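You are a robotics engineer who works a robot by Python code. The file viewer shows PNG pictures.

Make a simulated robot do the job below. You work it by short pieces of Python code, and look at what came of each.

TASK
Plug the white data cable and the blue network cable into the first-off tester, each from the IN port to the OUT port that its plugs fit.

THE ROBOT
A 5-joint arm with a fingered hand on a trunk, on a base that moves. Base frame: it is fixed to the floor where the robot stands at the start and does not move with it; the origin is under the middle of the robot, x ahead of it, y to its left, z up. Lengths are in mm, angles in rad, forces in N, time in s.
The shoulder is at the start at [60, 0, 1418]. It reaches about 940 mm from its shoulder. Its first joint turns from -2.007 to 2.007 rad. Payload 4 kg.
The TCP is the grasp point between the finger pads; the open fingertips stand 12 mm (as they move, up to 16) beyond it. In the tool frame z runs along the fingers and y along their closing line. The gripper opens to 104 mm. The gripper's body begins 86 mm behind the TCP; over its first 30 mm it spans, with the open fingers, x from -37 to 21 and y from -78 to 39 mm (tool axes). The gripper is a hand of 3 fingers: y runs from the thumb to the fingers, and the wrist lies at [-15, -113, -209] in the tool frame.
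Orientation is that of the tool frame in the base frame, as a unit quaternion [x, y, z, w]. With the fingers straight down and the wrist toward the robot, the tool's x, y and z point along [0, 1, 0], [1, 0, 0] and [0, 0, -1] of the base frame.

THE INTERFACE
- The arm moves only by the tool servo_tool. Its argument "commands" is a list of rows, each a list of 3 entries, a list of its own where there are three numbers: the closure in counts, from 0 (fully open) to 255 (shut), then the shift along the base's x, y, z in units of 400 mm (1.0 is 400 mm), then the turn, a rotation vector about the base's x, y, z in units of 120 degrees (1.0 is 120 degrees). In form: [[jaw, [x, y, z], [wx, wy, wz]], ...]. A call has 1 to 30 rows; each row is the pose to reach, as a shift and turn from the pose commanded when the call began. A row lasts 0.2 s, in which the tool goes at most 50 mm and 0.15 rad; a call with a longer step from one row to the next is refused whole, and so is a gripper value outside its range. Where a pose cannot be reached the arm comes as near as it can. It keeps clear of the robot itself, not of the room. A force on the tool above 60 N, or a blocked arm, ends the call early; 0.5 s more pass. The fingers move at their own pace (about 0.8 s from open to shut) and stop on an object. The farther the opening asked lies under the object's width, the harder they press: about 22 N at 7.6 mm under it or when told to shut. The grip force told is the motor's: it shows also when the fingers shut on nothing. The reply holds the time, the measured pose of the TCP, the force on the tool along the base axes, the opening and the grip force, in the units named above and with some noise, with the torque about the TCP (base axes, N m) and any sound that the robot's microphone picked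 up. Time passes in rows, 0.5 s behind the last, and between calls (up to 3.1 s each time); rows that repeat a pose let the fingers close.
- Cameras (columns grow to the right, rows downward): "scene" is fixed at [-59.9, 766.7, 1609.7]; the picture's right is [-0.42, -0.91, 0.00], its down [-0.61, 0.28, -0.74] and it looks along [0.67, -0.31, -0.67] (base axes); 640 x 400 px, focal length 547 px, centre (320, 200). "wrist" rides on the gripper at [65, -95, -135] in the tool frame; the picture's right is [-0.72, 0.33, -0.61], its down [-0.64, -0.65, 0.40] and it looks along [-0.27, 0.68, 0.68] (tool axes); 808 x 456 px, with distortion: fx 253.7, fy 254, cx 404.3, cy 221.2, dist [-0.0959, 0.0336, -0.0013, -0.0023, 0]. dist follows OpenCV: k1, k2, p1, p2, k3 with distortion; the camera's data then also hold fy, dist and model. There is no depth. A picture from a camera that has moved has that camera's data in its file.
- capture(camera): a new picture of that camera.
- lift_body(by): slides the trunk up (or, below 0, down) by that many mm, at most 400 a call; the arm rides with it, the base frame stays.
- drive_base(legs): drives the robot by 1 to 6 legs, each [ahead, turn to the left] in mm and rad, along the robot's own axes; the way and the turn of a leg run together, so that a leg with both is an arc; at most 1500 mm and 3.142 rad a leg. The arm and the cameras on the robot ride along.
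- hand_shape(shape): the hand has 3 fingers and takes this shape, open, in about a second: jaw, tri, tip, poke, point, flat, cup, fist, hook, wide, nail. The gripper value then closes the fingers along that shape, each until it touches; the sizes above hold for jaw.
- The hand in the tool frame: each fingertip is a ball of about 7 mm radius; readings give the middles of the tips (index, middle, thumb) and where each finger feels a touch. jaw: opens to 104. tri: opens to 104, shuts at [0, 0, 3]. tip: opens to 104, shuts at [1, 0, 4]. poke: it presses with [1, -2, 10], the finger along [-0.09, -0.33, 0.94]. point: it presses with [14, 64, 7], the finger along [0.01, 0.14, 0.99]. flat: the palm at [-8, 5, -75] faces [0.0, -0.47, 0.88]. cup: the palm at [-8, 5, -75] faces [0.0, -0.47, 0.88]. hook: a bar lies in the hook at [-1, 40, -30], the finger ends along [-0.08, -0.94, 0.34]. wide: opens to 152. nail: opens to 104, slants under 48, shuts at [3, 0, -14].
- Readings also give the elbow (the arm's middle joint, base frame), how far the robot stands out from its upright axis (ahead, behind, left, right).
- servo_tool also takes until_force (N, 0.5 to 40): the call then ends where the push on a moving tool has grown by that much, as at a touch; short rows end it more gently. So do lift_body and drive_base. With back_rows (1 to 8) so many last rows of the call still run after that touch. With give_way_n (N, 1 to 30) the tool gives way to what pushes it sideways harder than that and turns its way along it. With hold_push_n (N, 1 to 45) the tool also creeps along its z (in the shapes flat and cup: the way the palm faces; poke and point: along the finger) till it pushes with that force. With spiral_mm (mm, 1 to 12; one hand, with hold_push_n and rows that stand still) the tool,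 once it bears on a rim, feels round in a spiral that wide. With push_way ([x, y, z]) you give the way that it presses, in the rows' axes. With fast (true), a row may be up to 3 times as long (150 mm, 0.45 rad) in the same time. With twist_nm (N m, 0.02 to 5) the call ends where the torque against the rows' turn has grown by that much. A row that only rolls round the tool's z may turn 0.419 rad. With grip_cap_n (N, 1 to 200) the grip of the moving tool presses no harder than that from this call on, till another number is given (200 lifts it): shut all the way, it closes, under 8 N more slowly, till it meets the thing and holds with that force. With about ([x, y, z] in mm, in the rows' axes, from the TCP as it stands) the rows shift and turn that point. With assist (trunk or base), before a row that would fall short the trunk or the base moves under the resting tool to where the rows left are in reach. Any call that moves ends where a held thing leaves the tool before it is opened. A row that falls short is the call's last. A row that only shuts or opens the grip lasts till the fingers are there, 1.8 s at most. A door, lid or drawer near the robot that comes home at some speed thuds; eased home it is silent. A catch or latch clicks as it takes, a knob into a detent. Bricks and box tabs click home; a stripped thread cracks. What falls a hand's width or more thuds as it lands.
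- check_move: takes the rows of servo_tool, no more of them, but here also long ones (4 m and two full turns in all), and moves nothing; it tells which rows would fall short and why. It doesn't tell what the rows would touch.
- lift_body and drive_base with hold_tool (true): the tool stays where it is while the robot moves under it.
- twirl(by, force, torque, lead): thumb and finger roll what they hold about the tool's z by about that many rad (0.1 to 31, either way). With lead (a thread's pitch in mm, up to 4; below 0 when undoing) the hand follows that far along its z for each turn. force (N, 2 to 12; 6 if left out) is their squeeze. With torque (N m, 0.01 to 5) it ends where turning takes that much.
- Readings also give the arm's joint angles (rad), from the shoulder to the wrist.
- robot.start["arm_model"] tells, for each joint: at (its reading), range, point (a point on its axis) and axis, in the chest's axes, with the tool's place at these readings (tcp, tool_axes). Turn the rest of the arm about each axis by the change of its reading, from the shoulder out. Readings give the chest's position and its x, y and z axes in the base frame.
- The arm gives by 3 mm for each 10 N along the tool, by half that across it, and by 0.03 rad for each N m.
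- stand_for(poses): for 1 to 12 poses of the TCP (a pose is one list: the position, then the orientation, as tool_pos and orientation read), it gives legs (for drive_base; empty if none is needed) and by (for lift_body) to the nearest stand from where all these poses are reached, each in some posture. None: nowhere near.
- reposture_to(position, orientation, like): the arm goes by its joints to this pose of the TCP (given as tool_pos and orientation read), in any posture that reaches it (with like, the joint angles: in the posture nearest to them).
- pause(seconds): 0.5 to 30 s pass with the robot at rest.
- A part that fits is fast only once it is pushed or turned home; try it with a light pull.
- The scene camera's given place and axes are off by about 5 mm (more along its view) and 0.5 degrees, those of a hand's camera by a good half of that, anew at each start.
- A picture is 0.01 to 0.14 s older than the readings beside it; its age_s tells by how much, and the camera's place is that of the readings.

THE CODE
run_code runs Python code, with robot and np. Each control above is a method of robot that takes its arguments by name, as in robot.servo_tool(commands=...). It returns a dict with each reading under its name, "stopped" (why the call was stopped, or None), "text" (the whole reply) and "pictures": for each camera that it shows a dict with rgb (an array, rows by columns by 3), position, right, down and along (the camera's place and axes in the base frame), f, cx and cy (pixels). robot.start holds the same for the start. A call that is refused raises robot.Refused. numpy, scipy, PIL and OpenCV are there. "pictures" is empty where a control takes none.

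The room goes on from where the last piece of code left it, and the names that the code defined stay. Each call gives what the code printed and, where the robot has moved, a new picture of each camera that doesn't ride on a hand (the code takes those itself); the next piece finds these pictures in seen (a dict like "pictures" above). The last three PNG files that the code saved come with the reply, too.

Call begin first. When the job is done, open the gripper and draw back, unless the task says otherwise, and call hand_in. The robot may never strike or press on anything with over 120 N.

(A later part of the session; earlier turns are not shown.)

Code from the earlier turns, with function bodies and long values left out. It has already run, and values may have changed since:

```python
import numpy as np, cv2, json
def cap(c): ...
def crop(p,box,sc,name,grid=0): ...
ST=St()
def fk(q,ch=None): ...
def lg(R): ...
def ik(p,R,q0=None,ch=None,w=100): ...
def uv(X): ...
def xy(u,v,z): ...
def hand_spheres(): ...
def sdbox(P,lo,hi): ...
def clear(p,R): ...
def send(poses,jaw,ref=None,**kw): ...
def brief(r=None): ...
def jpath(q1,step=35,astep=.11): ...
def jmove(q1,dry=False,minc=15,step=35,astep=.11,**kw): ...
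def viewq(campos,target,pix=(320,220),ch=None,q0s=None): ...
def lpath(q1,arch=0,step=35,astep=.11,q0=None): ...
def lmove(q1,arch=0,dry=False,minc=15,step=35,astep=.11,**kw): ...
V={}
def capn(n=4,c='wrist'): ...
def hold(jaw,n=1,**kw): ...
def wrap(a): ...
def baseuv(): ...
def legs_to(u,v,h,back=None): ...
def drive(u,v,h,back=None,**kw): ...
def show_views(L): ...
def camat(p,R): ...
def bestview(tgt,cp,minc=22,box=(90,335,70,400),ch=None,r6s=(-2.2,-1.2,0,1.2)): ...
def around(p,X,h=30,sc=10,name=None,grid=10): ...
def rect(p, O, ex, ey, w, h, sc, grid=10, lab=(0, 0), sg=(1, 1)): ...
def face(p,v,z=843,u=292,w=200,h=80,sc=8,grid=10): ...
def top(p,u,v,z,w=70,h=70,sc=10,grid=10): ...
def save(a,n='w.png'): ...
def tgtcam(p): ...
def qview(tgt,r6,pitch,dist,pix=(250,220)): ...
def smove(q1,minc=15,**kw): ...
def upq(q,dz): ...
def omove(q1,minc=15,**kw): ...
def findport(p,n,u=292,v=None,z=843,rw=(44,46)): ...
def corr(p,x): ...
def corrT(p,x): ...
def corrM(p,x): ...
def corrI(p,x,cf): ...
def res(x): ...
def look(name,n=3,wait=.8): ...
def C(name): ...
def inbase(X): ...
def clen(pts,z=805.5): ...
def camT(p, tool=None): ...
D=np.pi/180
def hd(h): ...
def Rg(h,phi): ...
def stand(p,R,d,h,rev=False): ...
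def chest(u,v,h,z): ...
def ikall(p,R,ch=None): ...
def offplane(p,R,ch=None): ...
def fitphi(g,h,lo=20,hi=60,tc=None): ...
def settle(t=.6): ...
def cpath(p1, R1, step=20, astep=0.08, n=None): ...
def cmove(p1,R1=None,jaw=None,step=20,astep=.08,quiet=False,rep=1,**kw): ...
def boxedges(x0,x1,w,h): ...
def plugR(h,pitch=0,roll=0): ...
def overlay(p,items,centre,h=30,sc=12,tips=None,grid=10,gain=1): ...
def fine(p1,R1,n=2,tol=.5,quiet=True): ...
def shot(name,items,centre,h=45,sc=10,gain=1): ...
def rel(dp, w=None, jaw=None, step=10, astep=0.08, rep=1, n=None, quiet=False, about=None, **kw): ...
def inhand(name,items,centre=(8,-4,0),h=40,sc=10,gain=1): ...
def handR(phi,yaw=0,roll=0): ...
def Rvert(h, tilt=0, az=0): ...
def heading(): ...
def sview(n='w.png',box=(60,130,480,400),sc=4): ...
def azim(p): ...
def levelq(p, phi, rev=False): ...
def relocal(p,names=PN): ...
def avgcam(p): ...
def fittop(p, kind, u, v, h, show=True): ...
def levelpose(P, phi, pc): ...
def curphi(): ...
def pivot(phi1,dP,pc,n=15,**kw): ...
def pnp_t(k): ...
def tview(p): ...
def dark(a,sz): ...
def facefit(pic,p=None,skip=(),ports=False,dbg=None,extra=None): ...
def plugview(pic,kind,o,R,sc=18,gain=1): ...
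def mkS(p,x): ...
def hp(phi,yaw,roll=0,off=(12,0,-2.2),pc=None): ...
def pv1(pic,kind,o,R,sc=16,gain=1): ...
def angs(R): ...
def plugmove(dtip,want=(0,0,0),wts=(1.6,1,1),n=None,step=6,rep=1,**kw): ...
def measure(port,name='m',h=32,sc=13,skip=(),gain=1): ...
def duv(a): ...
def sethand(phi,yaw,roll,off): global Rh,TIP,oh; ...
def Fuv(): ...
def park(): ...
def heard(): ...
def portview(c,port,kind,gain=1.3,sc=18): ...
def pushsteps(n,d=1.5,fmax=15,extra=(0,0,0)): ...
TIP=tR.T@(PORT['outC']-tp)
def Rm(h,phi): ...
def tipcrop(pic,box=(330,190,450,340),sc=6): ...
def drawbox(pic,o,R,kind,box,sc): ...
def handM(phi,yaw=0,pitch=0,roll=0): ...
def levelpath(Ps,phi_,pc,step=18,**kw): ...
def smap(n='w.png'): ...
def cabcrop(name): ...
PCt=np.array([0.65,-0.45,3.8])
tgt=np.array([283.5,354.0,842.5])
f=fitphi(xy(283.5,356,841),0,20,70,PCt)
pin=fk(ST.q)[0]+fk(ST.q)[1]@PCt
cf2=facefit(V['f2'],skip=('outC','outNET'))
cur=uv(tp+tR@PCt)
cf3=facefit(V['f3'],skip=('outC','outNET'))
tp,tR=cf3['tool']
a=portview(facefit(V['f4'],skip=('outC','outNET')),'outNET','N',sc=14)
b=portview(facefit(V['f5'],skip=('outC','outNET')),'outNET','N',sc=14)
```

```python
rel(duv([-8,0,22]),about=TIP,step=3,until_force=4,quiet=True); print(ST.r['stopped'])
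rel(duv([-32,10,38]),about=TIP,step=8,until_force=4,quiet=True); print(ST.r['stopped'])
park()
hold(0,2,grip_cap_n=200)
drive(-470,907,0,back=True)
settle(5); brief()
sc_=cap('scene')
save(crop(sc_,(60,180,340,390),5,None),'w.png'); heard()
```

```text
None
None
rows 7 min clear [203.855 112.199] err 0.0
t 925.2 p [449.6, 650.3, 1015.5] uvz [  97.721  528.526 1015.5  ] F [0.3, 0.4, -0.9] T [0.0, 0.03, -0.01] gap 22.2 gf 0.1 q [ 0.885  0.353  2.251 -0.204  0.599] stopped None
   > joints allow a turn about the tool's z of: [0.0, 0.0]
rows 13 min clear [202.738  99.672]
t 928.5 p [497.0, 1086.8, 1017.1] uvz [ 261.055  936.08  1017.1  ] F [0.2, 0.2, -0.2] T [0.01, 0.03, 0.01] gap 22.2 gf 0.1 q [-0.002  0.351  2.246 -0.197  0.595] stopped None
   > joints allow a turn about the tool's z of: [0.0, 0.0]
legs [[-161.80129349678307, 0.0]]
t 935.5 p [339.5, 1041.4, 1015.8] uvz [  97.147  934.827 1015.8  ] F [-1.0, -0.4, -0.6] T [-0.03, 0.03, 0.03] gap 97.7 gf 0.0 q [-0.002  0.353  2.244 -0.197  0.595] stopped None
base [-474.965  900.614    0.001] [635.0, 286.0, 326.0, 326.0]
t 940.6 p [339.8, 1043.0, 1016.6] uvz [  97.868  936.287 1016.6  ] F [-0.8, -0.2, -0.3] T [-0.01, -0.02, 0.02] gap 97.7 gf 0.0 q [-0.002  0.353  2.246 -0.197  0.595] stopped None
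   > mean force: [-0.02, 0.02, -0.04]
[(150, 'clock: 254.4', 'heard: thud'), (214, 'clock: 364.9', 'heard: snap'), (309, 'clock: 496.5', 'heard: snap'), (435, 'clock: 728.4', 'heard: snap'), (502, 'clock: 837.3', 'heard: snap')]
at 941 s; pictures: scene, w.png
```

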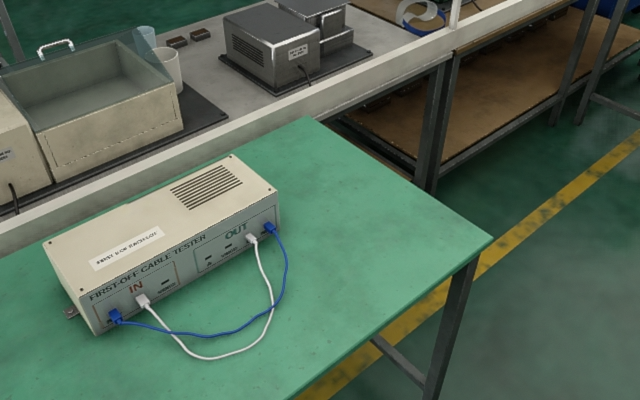

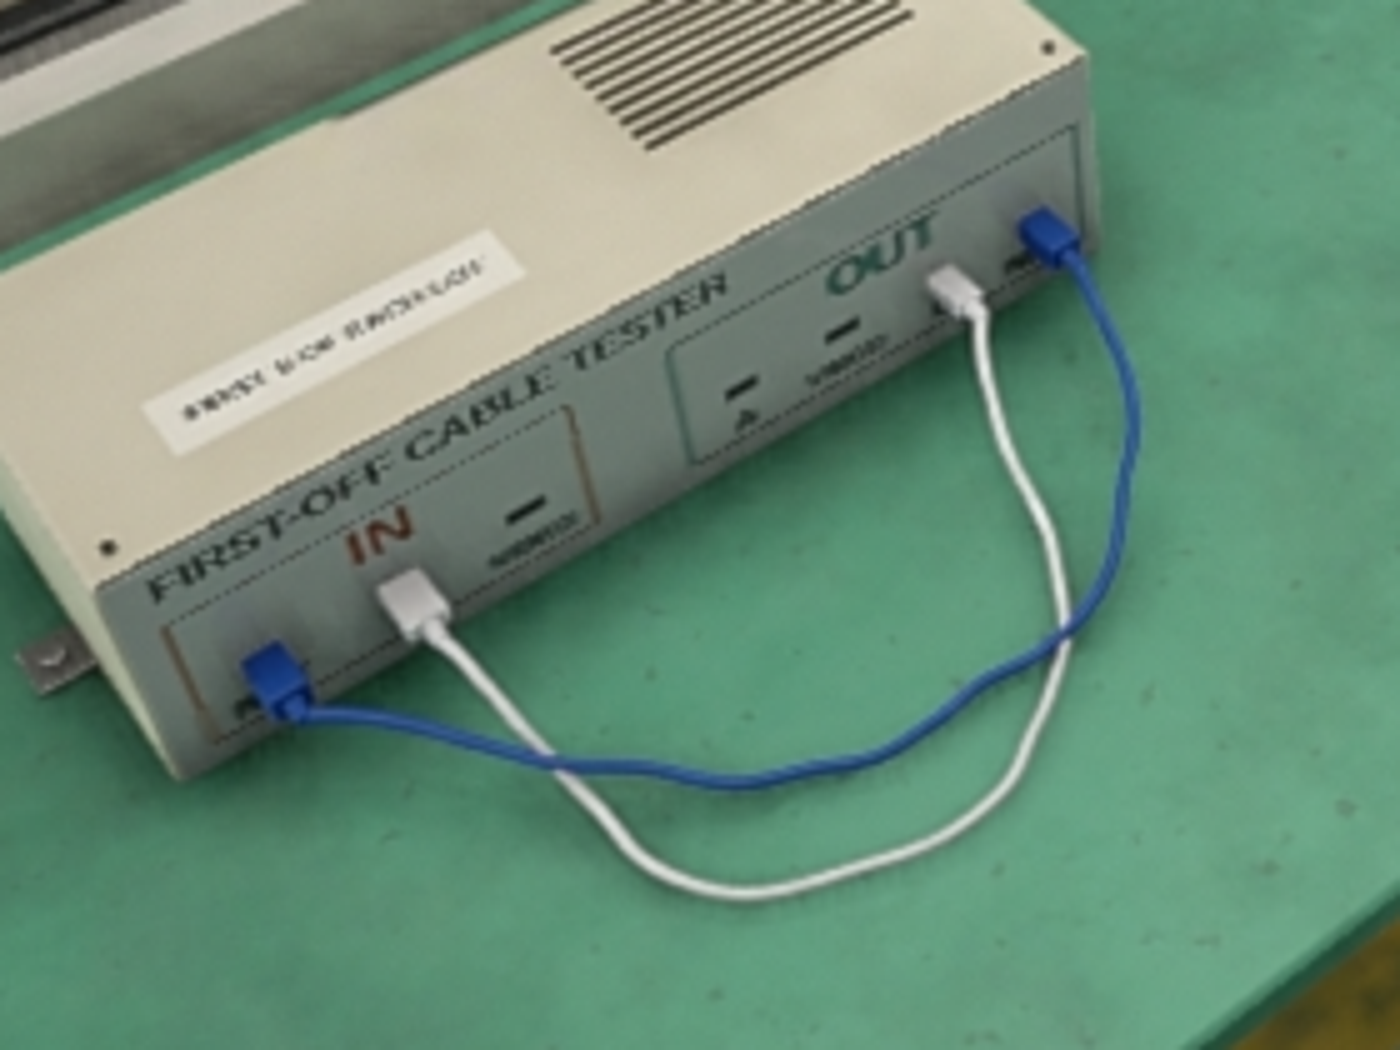

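Request:
hand_in()

```text
Handed in.
```

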